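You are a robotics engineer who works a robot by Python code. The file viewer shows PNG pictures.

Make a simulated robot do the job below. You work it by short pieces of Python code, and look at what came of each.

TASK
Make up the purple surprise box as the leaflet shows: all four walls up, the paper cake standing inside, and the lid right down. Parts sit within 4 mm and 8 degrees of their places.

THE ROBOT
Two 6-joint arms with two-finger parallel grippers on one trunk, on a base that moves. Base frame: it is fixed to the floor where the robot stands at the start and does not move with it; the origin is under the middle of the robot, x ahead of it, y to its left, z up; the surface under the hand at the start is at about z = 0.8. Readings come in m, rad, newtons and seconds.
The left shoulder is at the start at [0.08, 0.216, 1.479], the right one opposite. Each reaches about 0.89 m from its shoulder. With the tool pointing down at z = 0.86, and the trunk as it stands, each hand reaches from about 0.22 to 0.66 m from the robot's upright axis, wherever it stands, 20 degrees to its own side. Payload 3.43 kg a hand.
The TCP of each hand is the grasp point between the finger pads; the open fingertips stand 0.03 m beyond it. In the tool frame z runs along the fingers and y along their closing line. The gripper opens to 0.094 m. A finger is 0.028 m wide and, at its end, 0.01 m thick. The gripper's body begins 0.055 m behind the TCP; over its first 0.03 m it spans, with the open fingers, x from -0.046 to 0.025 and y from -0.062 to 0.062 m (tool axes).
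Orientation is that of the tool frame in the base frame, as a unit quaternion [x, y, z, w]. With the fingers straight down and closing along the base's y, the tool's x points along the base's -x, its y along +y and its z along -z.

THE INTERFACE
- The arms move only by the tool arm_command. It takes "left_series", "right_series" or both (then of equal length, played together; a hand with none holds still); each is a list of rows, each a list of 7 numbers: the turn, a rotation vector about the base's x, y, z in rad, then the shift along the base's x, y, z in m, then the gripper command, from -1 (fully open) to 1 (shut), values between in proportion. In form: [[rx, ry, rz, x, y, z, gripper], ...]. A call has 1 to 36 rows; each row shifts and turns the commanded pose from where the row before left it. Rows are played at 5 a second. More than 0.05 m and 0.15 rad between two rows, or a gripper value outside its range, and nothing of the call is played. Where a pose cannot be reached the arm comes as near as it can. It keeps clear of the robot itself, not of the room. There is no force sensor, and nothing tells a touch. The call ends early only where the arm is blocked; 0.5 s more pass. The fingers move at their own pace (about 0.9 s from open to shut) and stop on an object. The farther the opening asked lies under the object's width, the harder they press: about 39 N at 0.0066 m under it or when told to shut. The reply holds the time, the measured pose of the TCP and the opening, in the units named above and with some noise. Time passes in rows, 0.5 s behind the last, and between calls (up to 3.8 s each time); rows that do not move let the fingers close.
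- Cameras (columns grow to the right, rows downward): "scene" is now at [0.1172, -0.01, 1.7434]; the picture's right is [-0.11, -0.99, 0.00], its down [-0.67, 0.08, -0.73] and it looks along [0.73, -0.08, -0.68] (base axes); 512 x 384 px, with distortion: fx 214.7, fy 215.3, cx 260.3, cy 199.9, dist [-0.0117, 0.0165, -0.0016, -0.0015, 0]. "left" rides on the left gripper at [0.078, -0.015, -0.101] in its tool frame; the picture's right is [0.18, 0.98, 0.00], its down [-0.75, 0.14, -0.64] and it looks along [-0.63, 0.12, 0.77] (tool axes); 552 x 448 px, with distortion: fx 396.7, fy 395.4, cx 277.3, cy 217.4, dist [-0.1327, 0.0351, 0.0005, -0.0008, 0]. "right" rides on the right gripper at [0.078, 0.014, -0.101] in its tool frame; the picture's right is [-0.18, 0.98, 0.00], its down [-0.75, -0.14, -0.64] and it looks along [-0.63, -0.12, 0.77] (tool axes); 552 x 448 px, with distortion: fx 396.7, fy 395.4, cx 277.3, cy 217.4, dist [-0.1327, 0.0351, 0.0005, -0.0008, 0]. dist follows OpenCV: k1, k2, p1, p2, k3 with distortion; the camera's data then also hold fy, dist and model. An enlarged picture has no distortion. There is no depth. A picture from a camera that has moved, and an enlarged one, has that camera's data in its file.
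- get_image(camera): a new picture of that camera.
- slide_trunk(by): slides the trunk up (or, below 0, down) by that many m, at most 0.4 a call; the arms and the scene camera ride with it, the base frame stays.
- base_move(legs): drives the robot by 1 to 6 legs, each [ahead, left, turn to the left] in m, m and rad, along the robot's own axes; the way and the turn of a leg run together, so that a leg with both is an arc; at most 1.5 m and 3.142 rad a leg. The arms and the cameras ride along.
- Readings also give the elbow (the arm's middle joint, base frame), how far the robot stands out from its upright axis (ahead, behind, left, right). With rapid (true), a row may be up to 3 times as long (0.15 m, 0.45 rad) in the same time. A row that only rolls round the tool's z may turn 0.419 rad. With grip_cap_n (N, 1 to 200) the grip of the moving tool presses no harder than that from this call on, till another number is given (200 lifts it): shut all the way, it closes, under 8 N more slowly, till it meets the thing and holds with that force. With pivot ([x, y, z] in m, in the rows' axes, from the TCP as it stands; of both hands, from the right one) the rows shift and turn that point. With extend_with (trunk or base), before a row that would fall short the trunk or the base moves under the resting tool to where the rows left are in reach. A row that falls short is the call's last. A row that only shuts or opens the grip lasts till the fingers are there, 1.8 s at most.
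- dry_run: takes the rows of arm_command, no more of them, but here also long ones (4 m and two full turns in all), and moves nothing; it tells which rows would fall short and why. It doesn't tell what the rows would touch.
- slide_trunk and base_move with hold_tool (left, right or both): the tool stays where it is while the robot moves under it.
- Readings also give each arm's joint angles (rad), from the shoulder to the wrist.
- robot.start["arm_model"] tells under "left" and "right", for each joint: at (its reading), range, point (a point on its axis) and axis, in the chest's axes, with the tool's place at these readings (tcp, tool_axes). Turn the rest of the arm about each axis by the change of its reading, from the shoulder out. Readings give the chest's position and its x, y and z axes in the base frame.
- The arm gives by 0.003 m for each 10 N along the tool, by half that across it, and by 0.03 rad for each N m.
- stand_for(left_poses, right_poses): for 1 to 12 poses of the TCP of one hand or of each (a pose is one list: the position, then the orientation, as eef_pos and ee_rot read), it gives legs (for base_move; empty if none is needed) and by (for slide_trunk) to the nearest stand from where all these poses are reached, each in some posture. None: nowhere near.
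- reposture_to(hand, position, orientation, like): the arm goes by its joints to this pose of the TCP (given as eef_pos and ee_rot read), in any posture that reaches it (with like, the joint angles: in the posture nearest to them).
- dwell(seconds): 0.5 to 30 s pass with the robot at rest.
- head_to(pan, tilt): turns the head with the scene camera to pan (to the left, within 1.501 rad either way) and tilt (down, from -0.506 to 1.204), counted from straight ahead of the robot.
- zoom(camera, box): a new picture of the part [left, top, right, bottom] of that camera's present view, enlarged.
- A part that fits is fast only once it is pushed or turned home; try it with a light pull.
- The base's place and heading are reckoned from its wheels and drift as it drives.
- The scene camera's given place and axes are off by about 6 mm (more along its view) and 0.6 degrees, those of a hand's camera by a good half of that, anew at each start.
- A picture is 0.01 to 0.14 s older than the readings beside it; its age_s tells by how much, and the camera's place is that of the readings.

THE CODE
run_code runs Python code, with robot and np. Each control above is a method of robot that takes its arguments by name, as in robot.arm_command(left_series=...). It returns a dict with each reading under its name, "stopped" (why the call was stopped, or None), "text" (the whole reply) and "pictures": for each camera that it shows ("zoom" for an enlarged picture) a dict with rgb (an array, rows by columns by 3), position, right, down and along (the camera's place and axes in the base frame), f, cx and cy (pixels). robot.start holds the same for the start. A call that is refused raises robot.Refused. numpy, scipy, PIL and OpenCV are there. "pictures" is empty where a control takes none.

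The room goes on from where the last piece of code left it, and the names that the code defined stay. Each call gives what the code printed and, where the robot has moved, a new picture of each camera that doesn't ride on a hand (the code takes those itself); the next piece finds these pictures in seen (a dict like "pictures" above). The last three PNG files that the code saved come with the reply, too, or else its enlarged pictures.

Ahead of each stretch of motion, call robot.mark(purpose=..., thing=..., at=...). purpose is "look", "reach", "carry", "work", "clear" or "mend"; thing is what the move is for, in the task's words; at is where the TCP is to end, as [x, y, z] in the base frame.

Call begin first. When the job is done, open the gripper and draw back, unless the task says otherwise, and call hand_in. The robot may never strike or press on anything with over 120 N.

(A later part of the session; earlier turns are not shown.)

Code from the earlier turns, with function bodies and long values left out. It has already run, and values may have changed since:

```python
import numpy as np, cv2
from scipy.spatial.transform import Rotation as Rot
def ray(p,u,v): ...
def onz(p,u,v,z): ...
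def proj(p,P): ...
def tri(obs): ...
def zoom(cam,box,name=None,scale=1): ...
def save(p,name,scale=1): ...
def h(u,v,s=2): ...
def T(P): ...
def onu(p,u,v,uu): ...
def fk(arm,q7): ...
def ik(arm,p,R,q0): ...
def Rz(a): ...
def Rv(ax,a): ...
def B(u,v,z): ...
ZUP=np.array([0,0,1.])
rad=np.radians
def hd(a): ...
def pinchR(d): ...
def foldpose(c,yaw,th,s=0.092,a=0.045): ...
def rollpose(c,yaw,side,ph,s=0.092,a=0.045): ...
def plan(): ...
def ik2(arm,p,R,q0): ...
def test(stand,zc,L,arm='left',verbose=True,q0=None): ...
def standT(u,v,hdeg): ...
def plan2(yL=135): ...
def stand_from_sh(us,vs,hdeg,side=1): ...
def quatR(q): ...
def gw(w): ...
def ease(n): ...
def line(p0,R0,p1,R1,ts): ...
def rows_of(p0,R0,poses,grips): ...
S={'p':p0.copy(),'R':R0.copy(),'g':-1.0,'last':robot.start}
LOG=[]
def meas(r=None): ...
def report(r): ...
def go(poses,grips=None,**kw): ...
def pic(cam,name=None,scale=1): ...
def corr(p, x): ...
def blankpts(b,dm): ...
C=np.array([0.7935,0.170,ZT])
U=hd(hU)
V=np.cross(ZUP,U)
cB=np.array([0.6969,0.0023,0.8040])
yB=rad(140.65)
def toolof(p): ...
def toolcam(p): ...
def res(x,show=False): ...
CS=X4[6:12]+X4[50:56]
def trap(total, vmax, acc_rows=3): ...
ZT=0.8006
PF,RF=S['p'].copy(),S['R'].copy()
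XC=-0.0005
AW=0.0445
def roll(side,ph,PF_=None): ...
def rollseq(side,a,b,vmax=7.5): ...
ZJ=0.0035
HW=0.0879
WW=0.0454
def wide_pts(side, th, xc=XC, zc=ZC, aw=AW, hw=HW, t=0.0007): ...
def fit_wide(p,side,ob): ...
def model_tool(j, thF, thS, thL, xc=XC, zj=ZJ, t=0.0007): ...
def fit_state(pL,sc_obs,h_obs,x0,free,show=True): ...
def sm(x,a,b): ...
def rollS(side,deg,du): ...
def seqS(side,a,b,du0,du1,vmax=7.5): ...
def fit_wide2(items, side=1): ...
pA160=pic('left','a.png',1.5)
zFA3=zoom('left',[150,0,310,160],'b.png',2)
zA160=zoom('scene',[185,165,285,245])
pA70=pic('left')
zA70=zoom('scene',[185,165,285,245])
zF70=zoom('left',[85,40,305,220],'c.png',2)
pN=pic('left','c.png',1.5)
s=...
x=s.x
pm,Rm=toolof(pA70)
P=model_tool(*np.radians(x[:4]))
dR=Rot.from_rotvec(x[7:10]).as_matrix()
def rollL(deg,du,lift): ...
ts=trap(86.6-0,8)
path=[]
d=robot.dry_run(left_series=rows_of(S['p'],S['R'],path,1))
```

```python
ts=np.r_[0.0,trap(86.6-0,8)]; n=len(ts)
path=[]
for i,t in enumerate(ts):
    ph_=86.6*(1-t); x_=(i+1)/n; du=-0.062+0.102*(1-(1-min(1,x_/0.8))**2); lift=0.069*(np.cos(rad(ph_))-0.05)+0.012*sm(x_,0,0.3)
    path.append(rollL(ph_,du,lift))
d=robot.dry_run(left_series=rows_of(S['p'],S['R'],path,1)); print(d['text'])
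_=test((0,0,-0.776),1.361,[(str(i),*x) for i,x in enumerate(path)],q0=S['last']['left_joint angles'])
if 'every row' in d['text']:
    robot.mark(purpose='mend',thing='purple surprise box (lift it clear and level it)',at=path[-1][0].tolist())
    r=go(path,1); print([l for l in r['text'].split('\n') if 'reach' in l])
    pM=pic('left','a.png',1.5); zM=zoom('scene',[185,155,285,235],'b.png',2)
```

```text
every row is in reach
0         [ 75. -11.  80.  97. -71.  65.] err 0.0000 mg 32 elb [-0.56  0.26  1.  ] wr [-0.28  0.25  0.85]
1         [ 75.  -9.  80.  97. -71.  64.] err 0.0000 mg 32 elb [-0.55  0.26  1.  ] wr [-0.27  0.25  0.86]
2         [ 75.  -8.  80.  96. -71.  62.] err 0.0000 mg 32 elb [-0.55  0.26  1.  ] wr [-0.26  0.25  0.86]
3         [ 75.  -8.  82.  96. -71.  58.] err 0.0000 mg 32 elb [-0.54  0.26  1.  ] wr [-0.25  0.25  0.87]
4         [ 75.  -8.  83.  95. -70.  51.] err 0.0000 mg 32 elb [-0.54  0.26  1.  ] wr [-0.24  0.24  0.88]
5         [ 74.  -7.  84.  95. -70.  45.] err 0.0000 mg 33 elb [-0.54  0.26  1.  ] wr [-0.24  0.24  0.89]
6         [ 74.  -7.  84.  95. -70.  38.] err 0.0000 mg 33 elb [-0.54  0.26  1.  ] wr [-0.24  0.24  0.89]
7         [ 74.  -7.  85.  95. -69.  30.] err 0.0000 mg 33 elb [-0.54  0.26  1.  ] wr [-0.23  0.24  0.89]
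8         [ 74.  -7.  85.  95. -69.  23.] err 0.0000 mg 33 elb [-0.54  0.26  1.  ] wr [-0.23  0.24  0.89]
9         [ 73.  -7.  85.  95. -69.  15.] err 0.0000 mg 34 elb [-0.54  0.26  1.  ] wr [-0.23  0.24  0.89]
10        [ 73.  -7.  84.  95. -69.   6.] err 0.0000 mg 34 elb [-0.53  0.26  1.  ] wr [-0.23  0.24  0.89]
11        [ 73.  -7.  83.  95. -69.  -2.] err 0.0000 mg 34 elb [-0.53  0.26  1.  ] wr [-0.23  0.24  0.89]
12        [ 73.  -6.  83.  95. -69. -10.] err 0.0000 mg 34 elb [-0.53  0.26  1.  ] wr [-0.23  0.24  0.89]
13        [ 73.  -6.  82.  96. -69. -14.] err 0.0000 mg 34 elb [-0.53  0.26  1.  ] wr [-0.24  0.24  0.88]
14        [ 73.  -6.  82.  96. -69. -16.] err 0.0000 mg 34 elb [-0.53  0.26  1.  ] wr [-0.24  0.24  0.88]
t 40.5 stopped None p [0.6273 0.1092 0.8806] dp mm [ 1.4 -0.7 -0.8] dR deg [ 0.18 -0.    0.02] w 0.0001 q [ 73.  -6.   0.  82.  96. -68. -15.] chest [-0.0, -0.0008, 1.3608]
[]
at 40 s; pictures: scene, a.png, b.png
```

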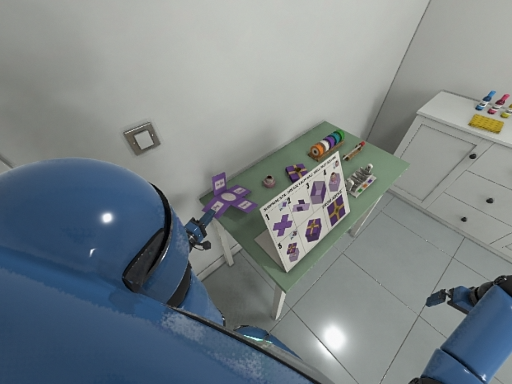

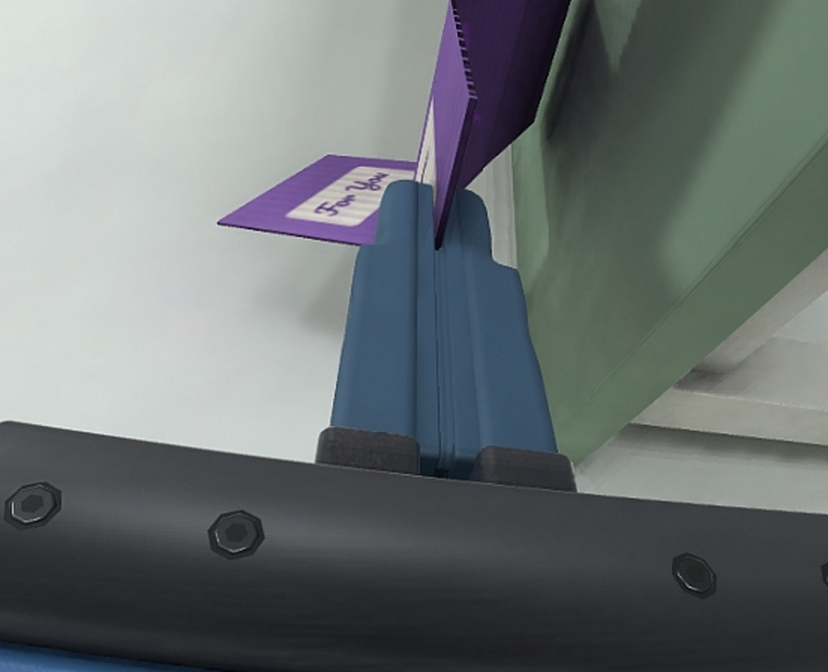

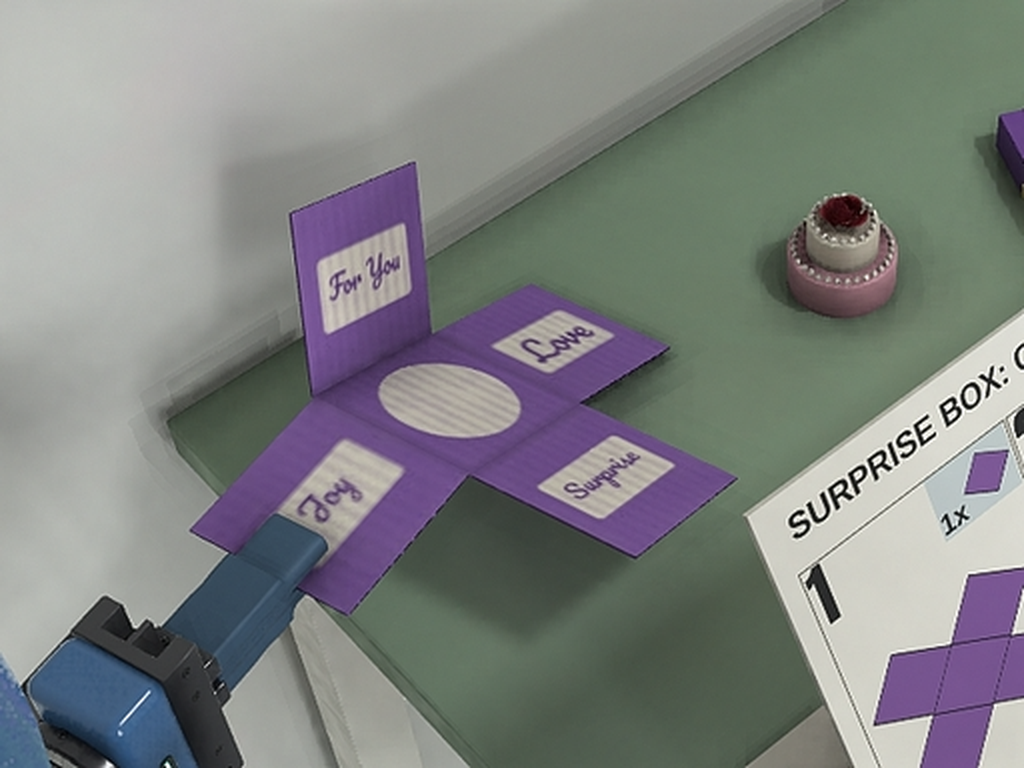

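```python
zM2=zoom('left',[130,70,300,190],'a.png',2); zM3=zoom('scene',[205,165,270,222],'b.png',2)
s=fit_state(pM,[(zM,k,a) for k,a in {'SO2':(637,556),'SO1':(738,479),'LO2':(670,348),'LO1':(531,284),'I_SJ':(468,473),'I_LS':(579,403),'JoyO2':(349,613),'JoyO1':(190,530),'FO1':(290,213),'FO2':(415,161),'I_FL':(433,333),'I_JF':(313,398)}.items()],[],[-25,75,0,0],[0,1,2,3]); print(s.fun.round(1))
```

```text
angles [-42.2485  63.0033   5.3466  25.2474] sd [0.6116 0.5908 0.5909 0.8011] grip shift [ 0.0001 -0.0001  0.0003] turn [ 1.9681 -0.5627  4.1552] cost 10468.213092190193 n 24
[ 58.5 -36.  -51.4  34.1  -7.8   0.3  -9.6  -3.    7.6  -6.5  -6.9  19.5
   8.8  -1.9   5.2  -6.7   6.9 -16.4  -7.7  12.9  -8.6  16.1   4.6 -11.4
   0.2  -0.1   0.5   3.4  -1.    7.3  -1.8   1.4  -0.4]
at 40 s; pictures: a.png, b.png
```

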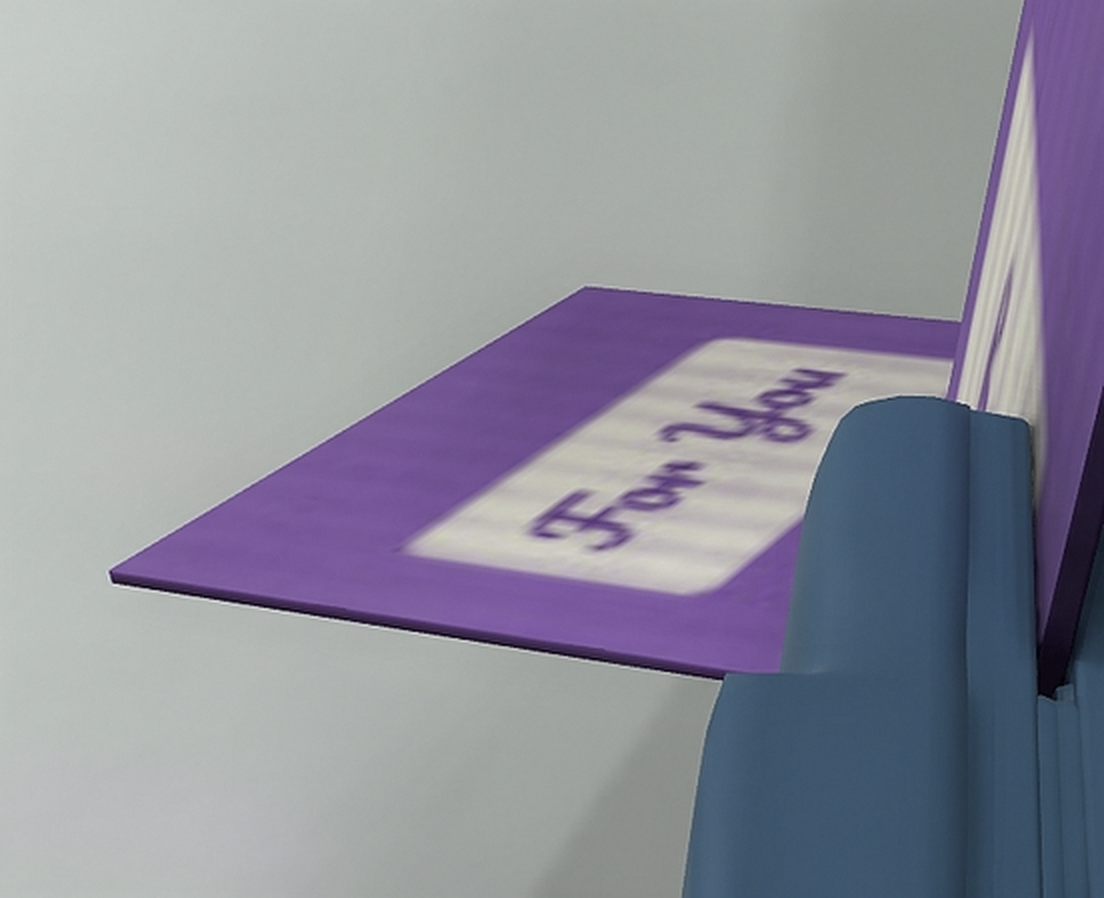

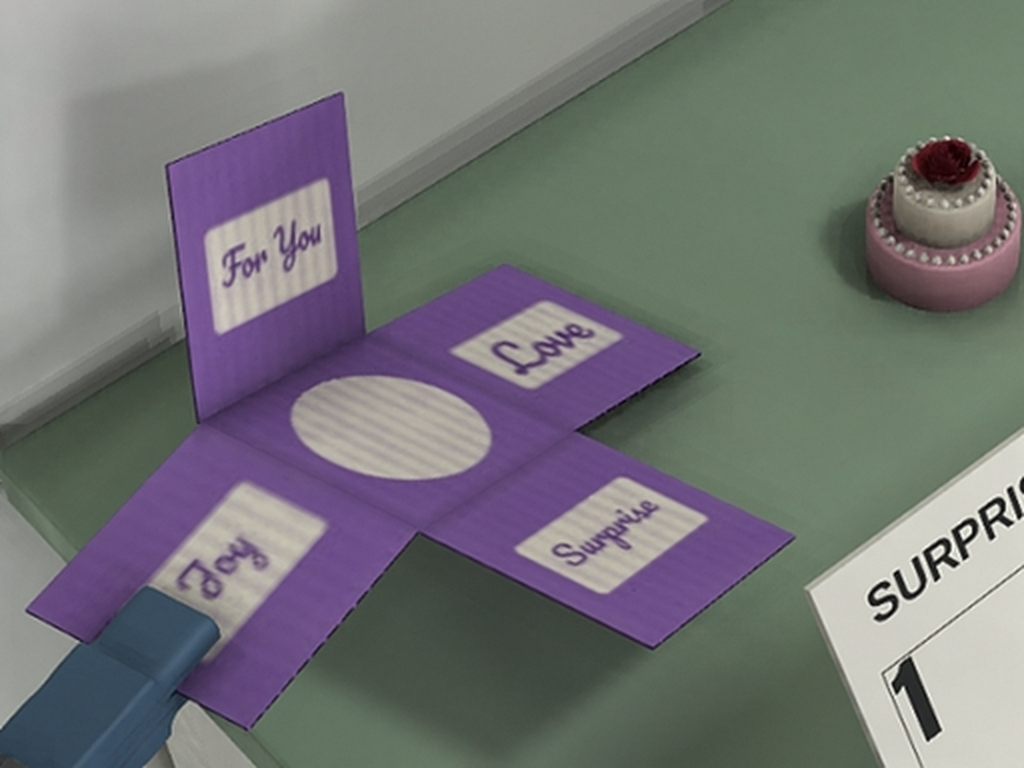

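```python
s=fit_state(pM,[(zM,k,a) for k,a in {'SO1':(637,556),'SO2':(738,479),'LO2':(670,348),'LO1':(531,284),'I_SJ':(468,473),'I_LS':(579,403),'JoyO2':(349,613),'JoyO1':(190,530),'FO1':(292,213),'FO2':(415,161),'I_FL':(433,333)}.items()],[(zM2,'FO1',(110,570)),(zM2,'FO2',(586,287))],[-25,75,0,0],[0,1,2,3]); print(s.fun.round(1))
x=s.x; pm,Rm=toolof(pM); P=model_tool(*np.radians(x[:4])); dR=Rot.from_rotvec(x[7:10]).as_matrix()
for k in ('FO1','FO2','FH1','FH2','LO1','LO2','JoyO1','SO2'): w=pm+Rm@(dR@P[k]+x[4:7]); print(k,w,T(w))
```

```text
angles [-24.3161  74.9409  -0.5376  -1.392 ] sd [0.457  0.5704 0.6635 0.574 ] grip shift [0.0003 0.0001 0.0004] turn [-0.1981  0.391  -0.0821] cost 6.586971680873462 n 26
[-0.3  0.5 -0.4 -0.7  0.2 -0.3 -0.4  0.2  1.  -0.2  0.5 -0.4 -0.3  0.9
 -0.6 -0.3  0.  -0.1  0.6  0.2 -0.3  0.1 -0.2  0.1  0.2  0.   0.4  0.1
  0.6 -0.3  0.7 -0.1  0.1  0.4 -0.5]
FO1 [0.7677 0.08   0.9582] [-0.0708 -0.0613  0.9582]
FO2 [0.8311 0.0271 0.9204] [-0.0465 -0.1402  0.9204]
FH1 [0.7258 0.085  0.8811] [-0.1032 -0.0342  0.8811]
FH2 [0.7892 0.0322 0.8433] [-0.0789 -0.1131  0.8433]
LO1 [ 0.8494 -0.018   0.8055] [-0.0559 -0.188   0.8055]
LO2 [ 0.7934 -0.0854  0.8056] [-0.1396 -0.2139  0.8056]
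JoyO1 [0.6588 0.1407 0.8819] [-0.1289  0.049   0.8819]
SO2 [ 0.6764 -0.1032  0.8432] [-0.2473 -0.1649  0.8432]
at 40 s; pictures: none, as the robot has not moved
```

```python
pS=pic('scene')
st=np.array(S['last']['robot x, y, heading']); Rb=Rz(st[2])
for uv in ((335,383),(300,360),(270,338),(245,330),(400,383),(365,383)):
    print(uv,Rb.T@(onz(corr(pS,CS),*uv,0.0)),Rb.T@(onz(corr(pS,CS),*uv,0.25)))
z=zoom('scene',[215,290,345,384],'a.png',2)
z=zoom('scene',[415,265,512,335],'b.png',2)
z=zoom('scene',[175,200,235,265],'c.png',2)
```

```text
(335, 383) [ 0.2837 -0.3171  0.    ] [ 0.2542 -0.2602  0.25  ]
(300, 360) [ 0.2591 -0.1044  0.    ] [ 0.2335 -0.0805  0.25  ]
(270, 338) [0.2469 0.1055 0.    ] [0.2232 0.0968 0.25  ]
(245, 330) [0.1893 0.2625 0.    ] [0.1745 0.2294 0.25  ]
(400, 383) [ 0.4999 -0.6131  0.    ] [ 0.4369 -0.5103  0.25  ]
(365, 383) [ 0.3835 -0.4547  0.    ] [ 0.3385 -0.3765  0.25  ]
at 40 s; pictures: a.png, b.png, c.png
```

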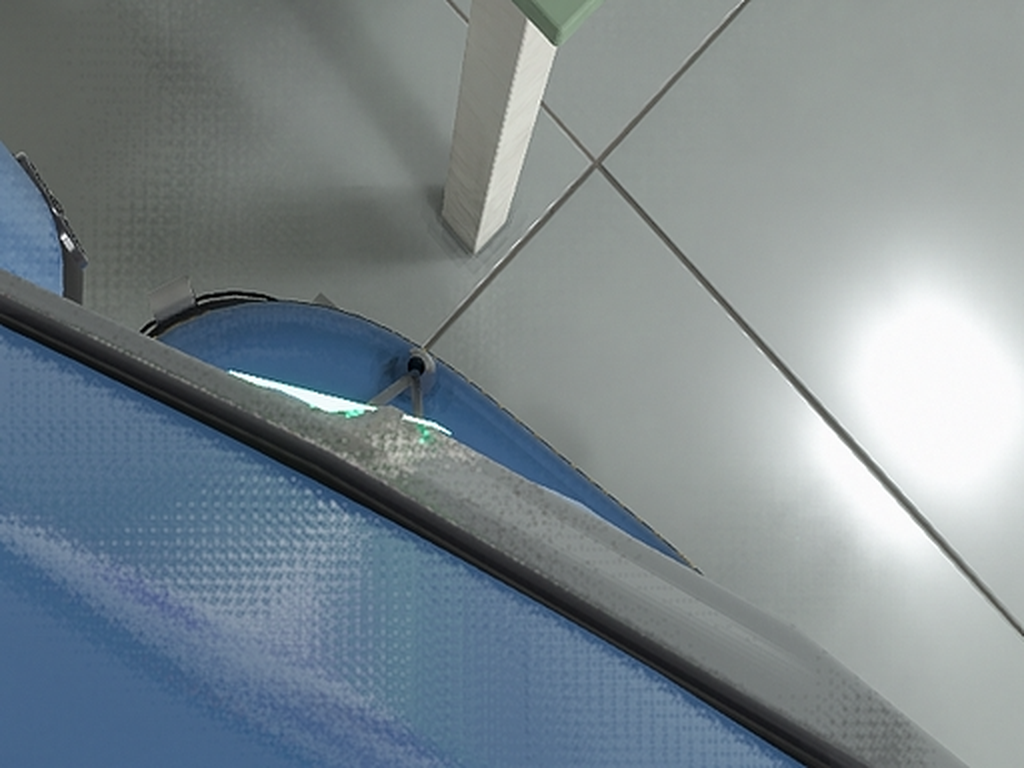

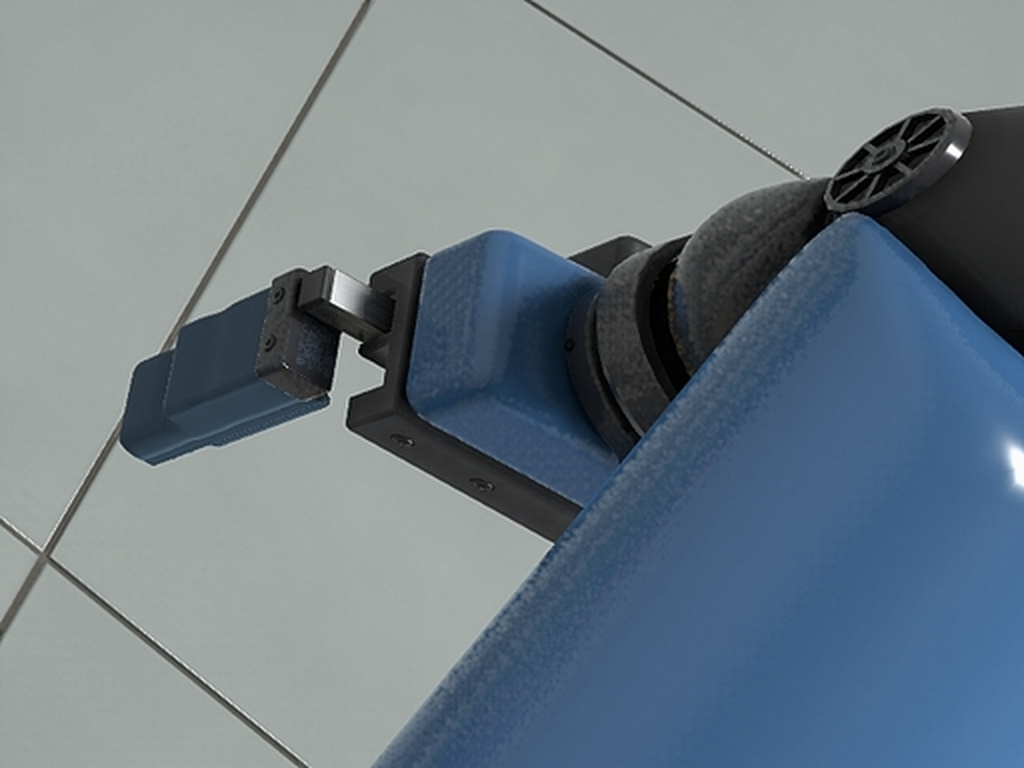

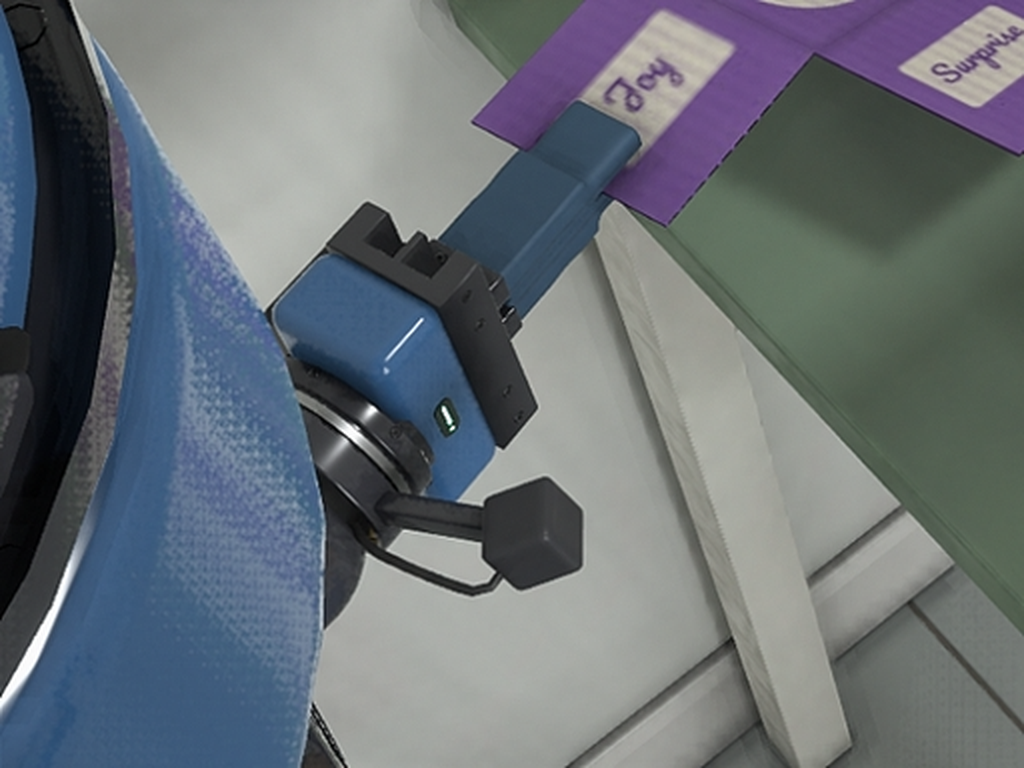

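```python
AN=0.0447; HN=0.0877; WN=0.0438; TT=0.00075
EX,EY,EZ=np.eye(3)
def panels(tJ,tL,tF,tS):
    # corners of the five panels in the box frame: x toward Joy, y toward Surprise, z up
    P={}
    for nm,n,a,hh,w,th in (('J',EX,AN,HN,WN,tJ),('L',-EX,AN,HN,WN,tL),('S',EY,AW,HW,WW,tS),('F',-EY,AW,HW,WW,tF)):
        t=np.cross(EZ,n); e=np.cos(rad(th))*n+np.sin(rad(th))*EZ
        P[nm]=np.array([a*n+w*t,a*n-w*t,a*n-w*t+hh*e,a*n+w*t+hh*e])
    return P
def tool_in_box(th,s,n=EX,xo=0.0):
    Rf=Rv(np.cross(n,EZ),rad(th)); R=Rf@pinchR(n); return AN*n+Rf@(s*n)-xo*R[:,0],R
def boxpts(lo,hi,k=3): return np.array([[x,y,z] for x in np.linspace(lo[0],hi[0],k) for y in np.linspace(lo[1],hi[1],k) for z in np.linspace(lo[2],hi[2],k)])
def gripper_pts(w=0.0015,sy=-1):
    G=[]
    for s_ in (1,-1):
        G.append(boxpts((-0.014,s_*w/2,0.005),(0.014,s_*(w/2+0.011),0.03))); G.append(boxpts((-0.014,s_*w/2,-0.055),(0.014,s_*(w/2+0.021),0.005),4))
    G.append(boxpts((-0.046,-0.062,-0.125),(0.025,0.062,-0.055),4)); G.append(boxpts((0.062,sy*0.015-0.022,-0.135),(0.112,sy*0.015+0.022,-0.092)))
    G.append(boxpts((-0.048,-0.048,-0.255),(0.048,0.048,-0.125)))
    return np.vstack(G)
def dense(q,k=7): return np.array([q[0]+(q[1]-q[0])*a+(q[3]-q[0])*b for a in np.linspace(0,1,k) for b in np.linspace(0,1,k)])
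def clear(Pw):
    t=np.c_[(Pw-C)@U,(Pw-C)@V,Pw[:,2]-ZT]
    tab=np.where(t[:,1]<0,t[:,2],np.where(t[:,2]>0,np.hypot(t[:,1],t[:,2]),t[:,1]))
    wall=0.008-t[:,0]
    du=np.maximum(0,t[:,0]-(-0.345-0.12*np.clip(t[:,2],0,0.25))); dv=np.maximum(0,t[:,1]+0.052); dz=np.maximum(0,t[:,2]-0.255)
    return np.round([tab.min(),wall.min(),np.sqrt(du**2+dv**2+dz**2).min()],3)
JR=-23.3; SJ=ZJ+HN
def interp_pose(a,b,t):
    return a[0]+(b[0]-a[0])*t, Rot.from_rotvec(Rot.from_matrix(b[1]@a[1].T).as_rotvec()*t).as_matrix()@a[1]
def boxB(ph,tip,yaw,psi,pitch=0.0,clr=0.002):
    # Surprise wall's free edge at tip (on the table), wall raised by psi, base rolled by ph; pitch lowers the Love end
    Ry=Rz(yaw); n=Ry@EY; hinge=tip-HW*np.cos(rad(psi))*n+(HW*np.sin(rad(psi))+clr)*ZUP
    Rb=Ry@Rv(-EX,rad(ph)); c=hinge-Rb@(AW*EY)
    if pitch:
        jp=c+Rb@(AN*EX); Rp_=Rv(Rb@EY,-rad(pitch)); c=jp+Rp_@(c-jp); Rb=Rp_@Rb
    return c,Rb
def toolw(c,Rb,th,s=None,n=EX,xo=XC):
    p,R=tool_in_box(th,SJ if s is None else s,n,xo); return c+Rb@p,Rb@R
def box_from_tool(p,R,th,s=None,n=EX,xo=XC):
    pb,Rt=tool_in_box(th,SJ if s is None else s,n,xo); Rb=R@Rt.T; return p-Rb@pb,Rb
yaw=yB; tip=np.r_[cB[:2],ZT+TT]+0.048*U+(AW+HW)*(Rz(yaw)@EY)
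def psi_of(ph): return 38*(1-sm(ph,38,105))
key=toolw(*boxB(38,tip,yaw,38,clr=0.004),JR)
pathB=[]; info=[]
tot=143; ts=trap(tot+12,7.0)
for t in ts:
    x_=t*(tot+12)
    if x_<50: pose=interp_pose((S['p'],S['R']),key,x_/50); pose=(pose[0]+0.012*np.sin(np.pi*x_/50)*ZUP,pose[1]); tS=0
    else:
        ph_=x_-12; pose=toolw(*boxB(ph_,tip,yaw,psi_of(ph_),clr=0.002+0.002*(1-sm(ph_,38,50))),JR); tS=ph_-psi_of(ph_)
    pathB.append(pose); c_,Rb_=box_from_tool(*pose,JR); Pn=panels(JR,0,75,tS)
    print(round(x_),{k:clear(dense(v)@Rb_.T+c_)[0] for k,v in Pn.items()},'all',clear(np.vstack([dense(v) for v in Pn.values()])@Rb_.T+c_)[1:],'grip',clear(gripper_pts()@pose[1].T+pose[0]))
rows=rows_of(S['p'],S['R'],pathB,1); print(len(rows),np.max(np.linalg.norm(np.array(rows)[:,:3],axis=1)))
_=test((0,0,-0.776),1.361,[(str(i),*x) for i,x in enumerate(pathB)][1::2],q0=S['last']['left_joint angles'])
print(robot.dry_run(left_series=rows)['text'])
```

```text
1 {'J': np.float64(0.081), 'L': np.float64(0.013), 'S': np.float64(0.045), 'F': np.float64(0.048)} all [0.055 0.083] grip [0.067 0.153 0.154]
4 {'J': np.float64(0.081), 'L': np.float64(0.018), 'S': np.float64(0.045), 'F': np.float64(0.055)} all [0.059 0.082] grip [0.067 0.149 0.155]
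10 {'J': np.float64(0.08), 'L': np.float64(0.028), 'S': np.float64(0.044), 'F': np.float64(0.067)} all [0.059 0.08 ] grip [0.067 0.142 0.156]
17 {'J': np.float64(0.077), 'L': np.float64(0.038), 'S': np.float64(0.042), 'F': np.float64(0.081)} all [0.06  0.079] grip [0.066 0.135 0.158]
24 {'J': np.float64(0.072), 'L': np.float64(0.046), 'S': np.float64(0.038), 'F': np.float64(0.092)} all [0.062 0.078] grip [0.064 0.128 0.159]
30 {'J': np.float64(0.065), 'L': np.float64(0.052), 'S': np.float64(0.032), 'F': np.float64(0.101)} all [0.066 0.078] grip [0.06  0.121 0.161]
37 {'J': np.float64(0.057), 'L': np.float64(0.056), 'S': np.float64(0.023), 'F': np.float64(0.107)} all [0.071 0.079] grip [0.054 0.115 0.162]
44 {'J': np.float64(0.047), 'L': np.float64(0.058), 'S': np.float64(0.014), 'F': np.float64(0.111)} all [0.078 0.08 ] grip [0.047 0.109 0.164]
51 {'J': np.float64(0.037), 'L': np.float64(0.059), 'S': np.float64(0.005), 'F': np.float64(0.114)} all [0.087 0.081] grip [0.041 0.104 0.166]
57 {'J': np.float64(0.037), 'L': np.float64(0.057), 'S': np.float64(0.003), 'F': np.float64(0.119)} all [0.092 0.081] grip [0.045 0.1   0.173]
64 {'J': np.float64(0.035), 'L': np.float64(0.052), 'S': np.float64(0.003), 'F': np.float64(0.122)} all [0.097 0.081] grip [0.048 0.095 0.177]
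71 {'J': np.float64(0.033), 'L': np.float64(0.046), 'S': np.float64(0.003), 'F': np.float64(0.122)} all [0.102 0.081] grip [0.05  0.091 0.178]
77 {'J': np.float64(0.029), 'L': np.float64(0.039), 'S': np.float64(0.003), 'F': np.float64(0.12)} all [0.107 0.081] grip [0.05  0.089 0.179]
84 {'J': np.float64(0.024), 'L': np.float64(0.031), 'S': np.float64(0.003), 'F': np.float64(0.115)} all [0.114 0.081] grip [0.048 0.09  0.179]
91 {'J': np.float64(0.018), 'L': np.float64(0.023), 'S': np.float64(0.003), 'F': np.float64(0.109)} all [0.121 0.081] grip [0.045 0.093 0.177]
98 {'J': np.float64(0.013), 'L': np.float64(0.015), 'S': np.float64(0.003), 'F': np.float64(0.103)} all [0.129 0.081] grip [0.042 0.1   0.175]
104 {'J': np.float64(0.009), 'L': np.float64(0.009), 'S': np.float64(0.003), 'F': np.float64(0.097)} all [0.135 0.081] grip [0.039 0.106 0.171]
111 {'J': np.float64(0.005), 'L': np.float64(0.005), 'S': np.float64(0.003), 'F': np.float64(0.092)} all [0.135 0.08 ] grip [0.036 0.108 0.166]
118 {'J': np.float64(0.003), 'L': np.float64(0.003), 'S': np.float64(0.003), 'F': np.float64(0.087)} all [0.135 0.068] grip [0.035 0.112 0.159]
125 {'J': np.float64(0.003), 'L': np.float64(0.003), 'S': np.float64(0.003), 'F': np.float64(0.073)} all [0.135 0.057] grip [0.036 0.118 0.152]
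131 {'J': np.float64(0.003), 'L': np.float64(0.003), 'S': np.float64(0.003), 'F': np.float64(0.058)} all [0.135 0.049] grip [0.035 0.126 0.145]
138 {'J': np.float64(0.003), 'L': np.float64(0.003), 'S': np.float64(0.003), 'F': np.float64(0.043)} all [0.135 0.041] grip [0.035 0.137 0.138]
145 {'J': np.float64(0.003), 'L': np.float64(0.003), 'S': np.float64(0.003), 'F': np.float64(0.027)} all [0.135 0.036] grip [0.034 0.139 0.132]
151 {'J': np.float64(0.003), 'L': np.float64(0.003), 'S': np.float64(0.003), 'F': np.float64(0.013)} all [0.136 0.033] grip [0.033 0.14  0.126]
154 {'J': np.float64(0.003), 'L': np.float64(0.003), 'S': np.float64(0.003), 'F': np.float64(0.005)} all [0.136 0.031] grip [0.032 0.141 0.123]
155 {'J': np.float64(0.003), 'L': np.float64(0.003), 'S': np.float64(0.003), 'F': np.float64(0.002)} all [0.136 0.031] grip [0.032 0.141 0.122]
26 0.11762001480831383
1         [ 73.  -5.  80.  98. -70. -21.] err 0.0000 mg 34 elb [-0.53  0.26  1.  ] wr [-0.23  0.24  0.88]
3         [ 73.  -2.  73. 103. -75. -35.] err 0.0000 mg 34 elb [-0.51  0.26  1.  ] wr [-0.22  0.24  0.86]
5         [ 73.   2.  63. 107. -82. -51.] err 0.0000 mg 33 elb [-0.48  0.26  1.  ] wr [-0.21  0.23  0.83]
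7         [ 73.   9.  48. 109. -91. -69.] err 0.0000 mg 24 elb [-0.43  0.25  1.01] wr [-0.19  0.23  0.81]
9         [ 73.  14.  41. 106. -95. -83.] err 0.0000 mg 20 elb [-0.41  0.25  1.02] wr [-0.17  0.23  0.81]
11        [ 74.  14.  46. 101. -95. -91.] err 0.0000 mg 20 elb [-0.41  0.25  1.02] wr [-0.16  0.23  0.82]
13        [  74.   13.   49.   95.  -94. -101.] err 0.0000 mg 21 elb [-0.41  0.25  1.02] wr [-0.15  0.24  0.84]
15        [  74.   11.   55.   91.  -93. -110.] err 0.0000 mg 22 elb [-0.42  0.25  1.01] wr [-0.15  0.24  0.85]
17        [  74.    8.   63.   86.  -90. -118.] err 0.0000 mg 25 elb [-0.45  0.25  1.01] wr [-0.16  0.23  0.87]
19        [  73.    3.   73.   82.  -87. -125.] err 0.0000 mg 28 elb [-0.47  0.25  1.  ] wr [-0.18  0.23  0.89]
21        [  71.   -1.   82.   77.  -83. -132.] err 0.0000 mg 32 elb [-0.5   0.26  1.  ] wr [-0.2   0.22  0.91]
23        [  69.   -5.   88.   74.  -78. -140.] err 0.0000 mg 32 elb [-0.53  0.26  1.  ] wr [-0.22  0.21  0.92]
25        [  69.   -7.   90.   73.  -76. -143.] err 0.0000 mg 29 elb [-0.54  0.26  1.  ] wr [-0.23  0.21  0.92]
every row is in reach
at 40 s; pictures: scene
```

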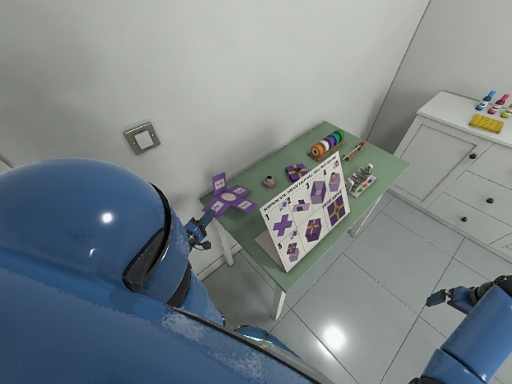

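```python
def chk(r):
    for l in r['text'].split('\n'):
        if 'reach' in l or 'short' in l or 'block' in l: print('!!',l)
robot.mark(purpose='work',thing='purple surprise box (crease the opposite wall)',at=pathB[-1][0].tolist())
r=go(pathB,1); chk(r)
pB=pic('left','a.png',1.5); zB=zoom('scene',[185,160,285,240],'b.png',2)
```

```text
t 46.0 stopped None p [0.5998 0.0639 0.8605] dp mm [-1.2 -1.3  1.9] dR deg [-0.65 -0.37  0.06] w 0.0001 q [  68.   -7.    0.   90.   74.  -76. -144.] chest [-0.0006, -0.0006, 1.3608]
at 47 s; pictures: scene, a.png, b.png
```

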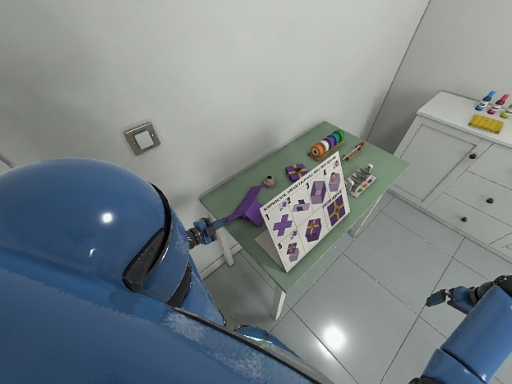

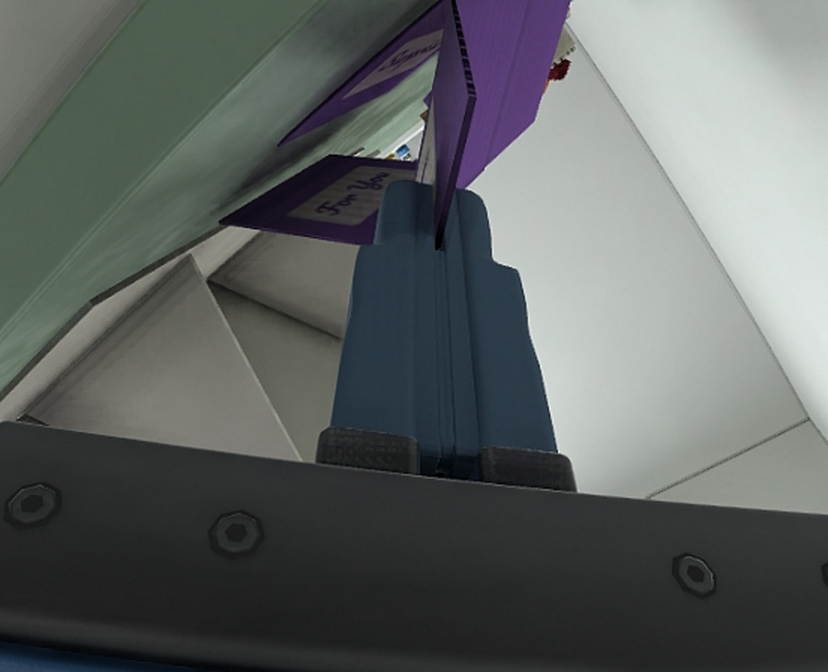

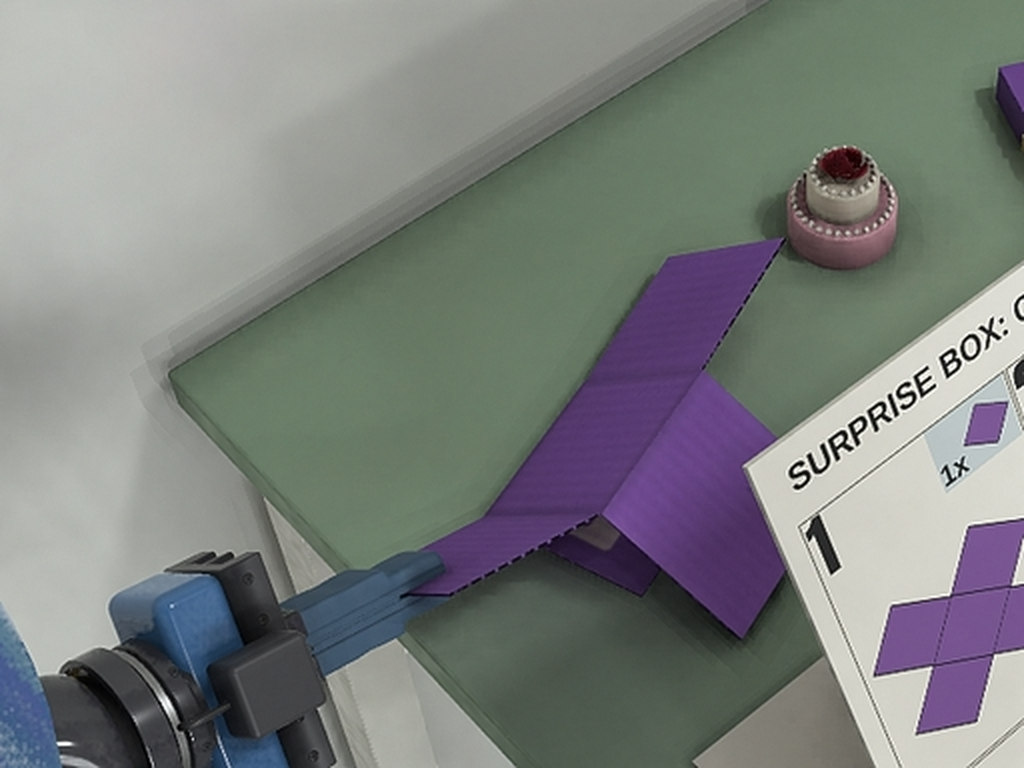

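```python
def resample(dense_path,vrot=0.135,vlin=0.03,acc=2.5,extra=None):
    cs=[0]
    for (a,Ra),(b,Rb_) in zip(dense_path[:-1],dense_path[1:]):
        cs.append(cs[-1]+max(1e-9,np.hypot(Rot.from_matrix(Rb_@Ra.T).magnitude()/vrot,np.linalg.norm(b-a)/vlin)))
    cs=np.array(cs); out=[]; idx=[]
    for t in trap(cs[-1],1.0,acc):
        x=t*cs[-1]; i=min(max(np.searchsorted(cs,x)-1,0),len(cs)-2); f=(x-cs[i])/(cs[i+1]-cs[i])
        out.append(interp_pose(dense_path[i],dense_path[i+1],f)); idx.append((i+f)/(len(cs)-1))
    return out,np.array(idx)
def smooth(dp,k=6,it=2):
    # round off corners of a dense path; the ends stay
    P=np.array([p for p,_ in dp]); Q=Rot.from_matrix(np.array([R for _,R in dp])).as_quat()
    for i in range(1,len(Q)):
        if Q[i]@Q[i-1]<0: Q[i]=-Q[i]
    Z=np.c_[P,Q]; n=len(Z)
    for _ in range(it):
        Z=np.array([Z[i-min(k,i,n-1-i):i+min(k,i,n-1-i)+1].mean(0) for i in range(n)])
    return [(z[:3],Rot.from_quat(z[3:]).as_matrix()) for z in Z]
SJ=0.092; ZH=ZT+TT+0.0015
c_land=np.r_[cB[:2],ZH]+0.035*U+0.008*V
def flat(c,yaw,th,s=None,n=EX): return toolw(np.array(c),Rz(yaw),th,s,n)
dp=[(S['p'],S['R'])]
for ph_ in np.arange(141,37,-2.0): dp.append(toolw(*boxB(ph_,tip,yaw,psi_of(ph_),clr=0.002),JR,s=0.0912))
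k1=dp[-1]; k2=flat(c_land+0.045*ZUP,yB,12)
for t in np.linspace(0,1,26)[1:]: p_,R_=interp_pose(k1,k2,t); dp.append((p_+0.018*np.sin(np.pi*t)*ZUP,R_))
for t in np.linspace(0,1,16)[1:]: dp.append(flat(c_land+0.045*(1-t)**1.5*ZUP,yB,12+28*t))
for th in np.arange(42,61,2.0): dp.append(flat(c_land,yB,th))
dp=smooth(dp,4,2)
pathR,_=resample(dp)
for pose in pathR:
    c_,Rb_=box_from_tool(*pose,JR); Pn=panels(JR,0,75,70)
    hj=pose[0]+pose[1]@np.array([0,0,SJ]); far=c_+Rb_@(-AN*EX)
    print('roll %.0f'%np.degrees(np.arctan2(-Rb_[2,1],np.hypot(Rb_[2,2],Rb_[2,0])*np.sign(Rb_[2,2]))),'hingeJ %.3f'%(hj[2]-ZT),{k:float(clear(dense(v)@Rb_.T+c_)[0]) for k,v in Pn.items()},'grip',clear(gripper_pts()@pose[1].T+pose[0]))
print(len(pathR)); print(robot.dry_run(left_series=rows_of(S['p'],S['R'],pathR,1))['text'])
```

```text
roll 142 hingeJ 0.030 {'J': 0.003, 'L': 0.003, 'S': -0.081, 'F': 0.005} grip [0.032 0.141 0.124]
roll 137 hingeJ 0.032 {'J': 0.003, 'L': 0.003, 'S': -0.079, 'F': 0.016} grip [0.033 0.14  0.127]
roll 130 hingeJ 0.036 {'J': 0.003, 'L': 0.003, 'S': -0.074, 'F': 0.033} grip [0.034 0.138 0.134]
roll 123 hingeJ 0.039 {'J': 0.003, 'L': 0.003, 'S': -0.068, 'F': 0.05} grip [0.035 0.131 0.142]
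roll 116 hingeJ 0.042 {'J': 0.003, 'L': 0.003, 'S': -0.061, 'F': 0.066} grip [0.035 0.121 0.149]
roll 108 hingeJ 0.044 {'J': 0.003, 'L': 0.003, 'S': -0.052, 'F': 0.082} grip [0.035 0.114 0.156]
roll 101 hingeJ 0.047 {'J': 0.005, 'L': 0.005, 'S': -0.041, 'F': 0.092} grip [0.036 0.109 0.164]
roll 94 hingeJ 0.052 {'J': 0.009, 'L': 0.009, 'S': -0.027, 'F': 0.097} grip [0.039 0.107 0.17 ]
roll 86 hingeJ 0.058 {'J': 0.014, 'L': 0.015, 'S': -0.01, 'F': 0.103} grip [0.042 0.101 0.174]
roll 79 hingeJ 0.065 {'J': 0.019, 'L': 0.023, 'S': 0.009, 'F': 0.11} grip [0.045 0.094 0.176]
roll 72 hingeJ 0.073 {'J': 0.024, 'L': 0.032, 'S': 0.029, 'F': 0.115} grip [0.048 0.09  0.178]
roll 64 hingeJ 0.079 {'J': 0.029, 'L': 0.04, 'S': 0.04, 'F': 0.12} grip [0.049 0.09  0.178]
roll 57 hingeJ 0.084 {'J': 0.033, 'L': 0.047, 'S': 0.047, 'F': 0.121} grip [0.048 0.092 0.177]
roll 49 hingeJ 0.086 {'J': 0.035, 'L': 0.053, 'S': 0.052, 'F': 0.12} grip [0.046 0.097 0.176]
roll 42 hingeJ 0.087 {'J': 0.039, 'L': 0.054, 'S': 0.056, 'F': 0.115} grip [0.045 0.103 0.17 ]
roll 35 hingeJ 0.088 {'J': 0.045, 'L': 0.05, 'S': 0.056, 'F': 0.107} grip [0.048 0.109 0.166]
roll 29 hingeJ 0.089 {'J': 0.054, 'L': 0.041, 'S': 0.054, 'F': 0.097} grip [0.053 0.116 0.164]
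roll 24 hingeJ 0.088 {'J': 0.062, 'L': 0.028, 'S': 0.049, 'F': 0.084} grip [0.059 0.124 0.163]
roll 18 hingeJ 0.083 {'J': 0.066, 'L': 0.012, 'S': 0.04, 'F': 0.068} grip [0.063 0.133 0.162]
roll 12 hingeJ 0.075 {'J': 0.066, 'L': -0.007, 'S': 0.029, 'F': 0.048} grip [0.063 0.142 0.159]
roll 7 hingeJ 0.063 {'J': 0.058, 'L': -0.028, 'S': 0.014, 'F': 0.025} grip [0.059 0.151 0.157]
roll 3 hingeJ 0.049 {'J': 0.047, 'L': -0.055, 'S': -0.005, 'F': -0.001} grip [0.052 0.157 0.152]
roll 0 hingeJ 0.033 {'J': 0.033, 'L': -0.086, 'S': -0.028, 'F': -0.027} grip [0.045 0.152 0.145]
roll 0 hingeJ 0.019 {'J': 0.019, 'L': -0.115, 'S': -0.049, 'F': -0.049} grip [0.039 0.147 0.136]
roll 0 hingeJ 0.009 {'J': 0.009, 'L': -0.139, 'S': -0.066, 'F': -0.066} grip [0.036 0.142 0.125]
roll -0 hingeJ 0.004 {'J': 0.004, 'L': -0.155, 'S': -0.077, 'F': -0.077} grip [0.037 0.137 0.115]
roll -0 hingeJ 0.002 {'J': 0.002, 'L': -0.165, 'S': -0.083, 'F': -0.083} grip [0.04  0.132 0.106]
roll -0 hingeJ 0.002 {'J': 0.002, 'L': -0.171, 'S': -0.086, 'F': -0.086} grip [0.046 0.126 0.1  ]
roll -0 hingeJ 0.002 {'J': 0.002, 'L': -0.173, 'S': -0.087, 'F': -0.087} grip [0.049 0.123 0.098]
roll -0 hingeJ 0.002 {'J': 0.002, 'L': -0.174, 'S': -0.087, 'F': -0.087} grip [0.05  0.122 0.098]
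30
every row is in reach
at 47 s; pictures: scene
```

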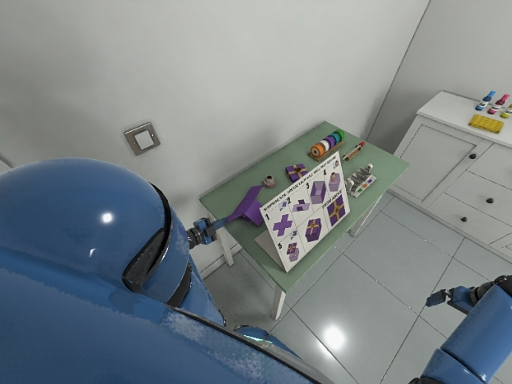

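```python
robot.mark(purpose='work',thing='purple surprise box (set the base down and fold the third wall)',at=pathR[-1][0].tolist())
r=go(pathR,1); chk(r)
pJ=pic('left','a.png',1.5); zJ=zoom('scene',[185,150,285,235],'b.png',2)
```

```text
t 53.2 stopped None p [0.6509 0.0838 0.884 ] dp mm [-0.5 -1.4  1.5] dR deg [ 0.35 -0.3   0.37] w 0.0001 q [ 52.   3.   0. 105.  21. -86.  46.] chest [-0.0003, -0.001, 1.3608]
at 53 s; pictures: scene, a.png, b.png
```

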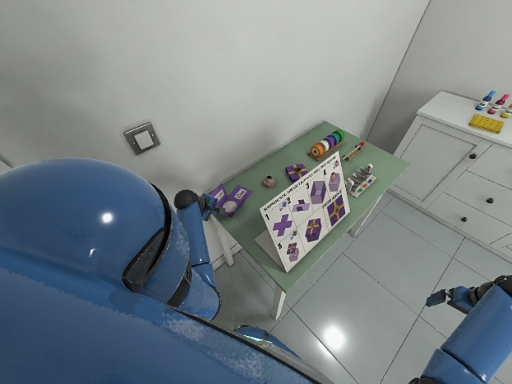

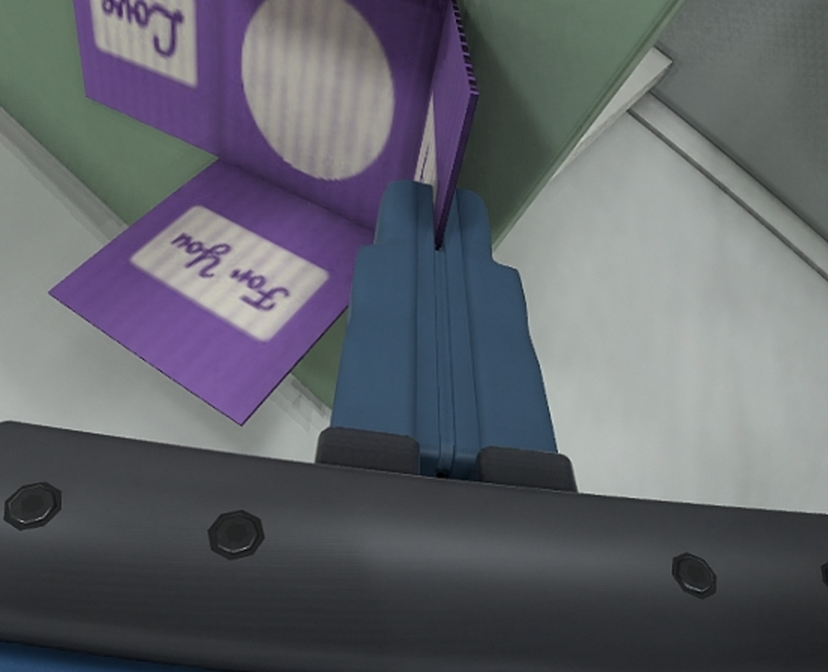

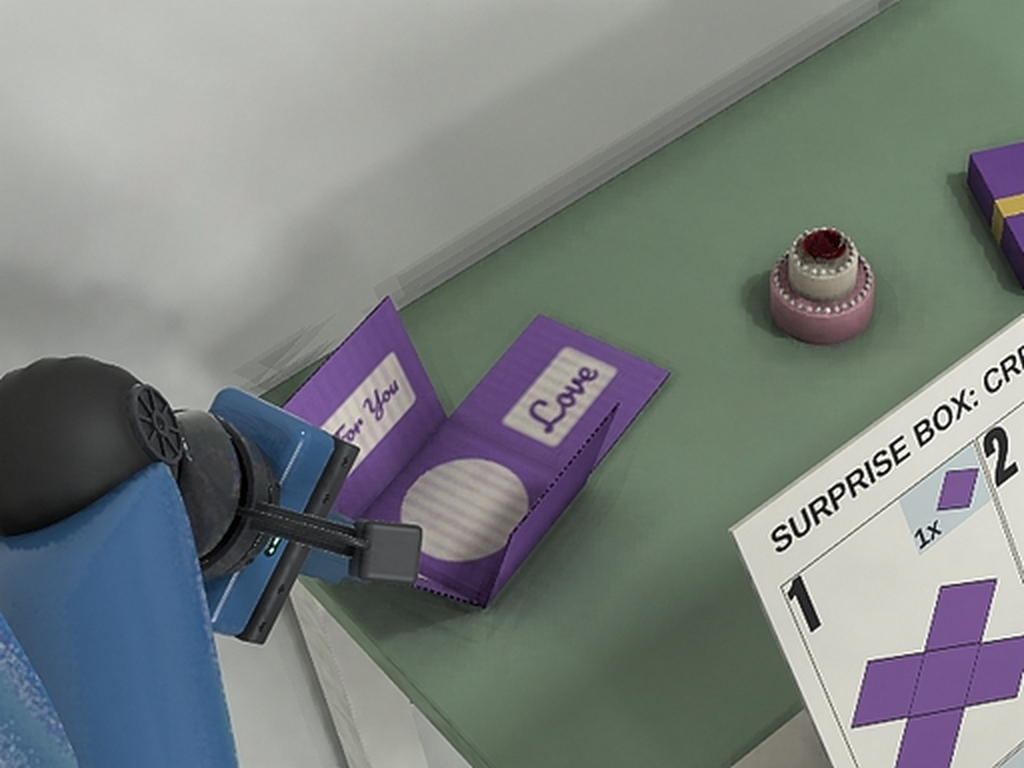

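```python
yJ2=rad(138-180); c3=B(-0.16,-0.066,ZH)
dp=[(S['p'],S['R'])]
for t in np.linspace(0,1,101)[1:]:
    th=60+26*sm(t,-0.02,0.3)+ (147-86)*sm(t,0.68,1.12)/sm(1,0.68,1.12)
    f=sm(t,-0.1,0.85); f=(f-sm(0,-0.1,0.85))/(1-sm(0,-0.1,0.85))
    dp.append(flat(c_land+(c3-c_land)*f,yB+(yJ2-yB)*f,th))
pathJ,ix=resample(dp,vrot=0.14)
dp2=[flat(c3,yJ2,th) for th in np.linspace(147,73,38)]
pathJb,_=resample(dp2)
print(len(pathJ),len(pathJb))
_=test((0,0,-0.776),1.361,[(str(i),*x) for i,x in enumerate(pathJ)][1::3]+[('end',*pathJ[-1])]+[(str(i),*x) for i,x in enumerate(pathJb)][2::3]+[('end',*pathJb[-1])],q0=S['last']['left_joint angles'])
print(np.min([clear(gripper_pts()@R_.T+p_) for p_,R_ in pathJ+pathJb],axis=0))
print(robot.dry_run(left_series=rows_of(S['p'],S['R'],pathJ,1))['text'])
print(robot.dry_run(left_series=rows_of(S['p'],S['R'],pathJ[3::4]+[pathJ[-1]]+pathJb,1))['text'])
```

```text
34 13
1         [ 53.   6. 102.  22. -90.  40.] err 0.0000 mg 25 elb [-0.46  0.23  1.  ] wr [-0.18  0.1   1.07]
4         [  50.   17.   90.   16. -102.   24.] err 0.0000 mg 13 elb [-0.4   0.19  1.03] wr [-0.12  0.05  1.09]
7         [  46.   25.   81.    8. -105.    5.] err 0.0000 mg 10 elb [-0.37  0.16  1.05] wr [-0.1 -0.   1.1]
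10        [  44.   29.   75.    4. -105.  -17.] err 0.0000 mg 10 elb [-0.36  0.14  1.06] wr [-0.09 -0.03  1.1 ]
13        [  42.   32.   68.    3. -103.  -39.] err 0.0000 mg 12 elb [-0.35  0.13  1.08] wr [-0.09 -0.06  1.1 ]
16        [  40.   35.   64.    2. -102.  -61.] err 0.0000 mg 13 elb [-0.34  0.11  1.09] wr [-0.09 -0.08  1.1 ]
19        [  37.   36.   62.    1. -102.  -82.] err 0.0000 mg 13 elb [-0.34  0.1   1.09] wr [-0.1 -0.1  1.1]
22        [  35.   35.   63.   -1. -103. -103.] err 0.0000 mg 12 elb [-0.35  0.1   1.09] wr [-0.12 -0.12  1.1 ]
25        [  36.   24.   81.    4. -100. -120.] err 0.0000 mg 15 elb [-0.39  0.14  1.05] wr [-0.16 -0.07  1.1 ]
28        [  44.   10.   96.   19.  -84. -130.] err 0.0000 mg 31 elb [-0.45  0.21  1.01] wr [-0.19  0.03  1.06]
31        [  53.   -0.   95.   42.  -64. -149.] err 0.0000 mg 23 elb [-0.5   0.25  1.  ] wr [-0.21  0.11  0.99]
end       [  56.   -2.   93.   51.  -60. -157.] err 0.0000 mg 15 elb [-0.51  0.25  1.  ] wr [-0.21  0.13  0.96]
2         [  51.    2.   97.   34.  -70. -141.] err 0.0000 mg 31 elb [-0.49  0.24  1.  ] wr [-0.2   0.09  1.01]
5         [  42.   13.   94.   15.  -89. -127.] err 0.0000 mg 26 elb [-0.43  0.19  1.02] wr [-0.18  0.01  1.08]
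8         [  34.   28.   76.    1. -102. -122.] err 0.0000 mg 13 elb [-0.38  0.12  1.06] wr [-0.15 -0.1   1.1 ]
11        [  30.   45.   43.   -7. -103. -118.] err 0.0000 mg 12 elb [-0.34  0.05  1.13] wr [-0.13 -0.19  1.09]
end       [  29.   47.   39.   -8. -102. -117.] err 0.0000 mg 13 elb [-0.34  0.04  1.14] wr [-0.13 -0.19  1.09]
[0.026 0.026 0.1  ]
every row is in reach
every row is in reach
at 53 s; pictures: scene
```

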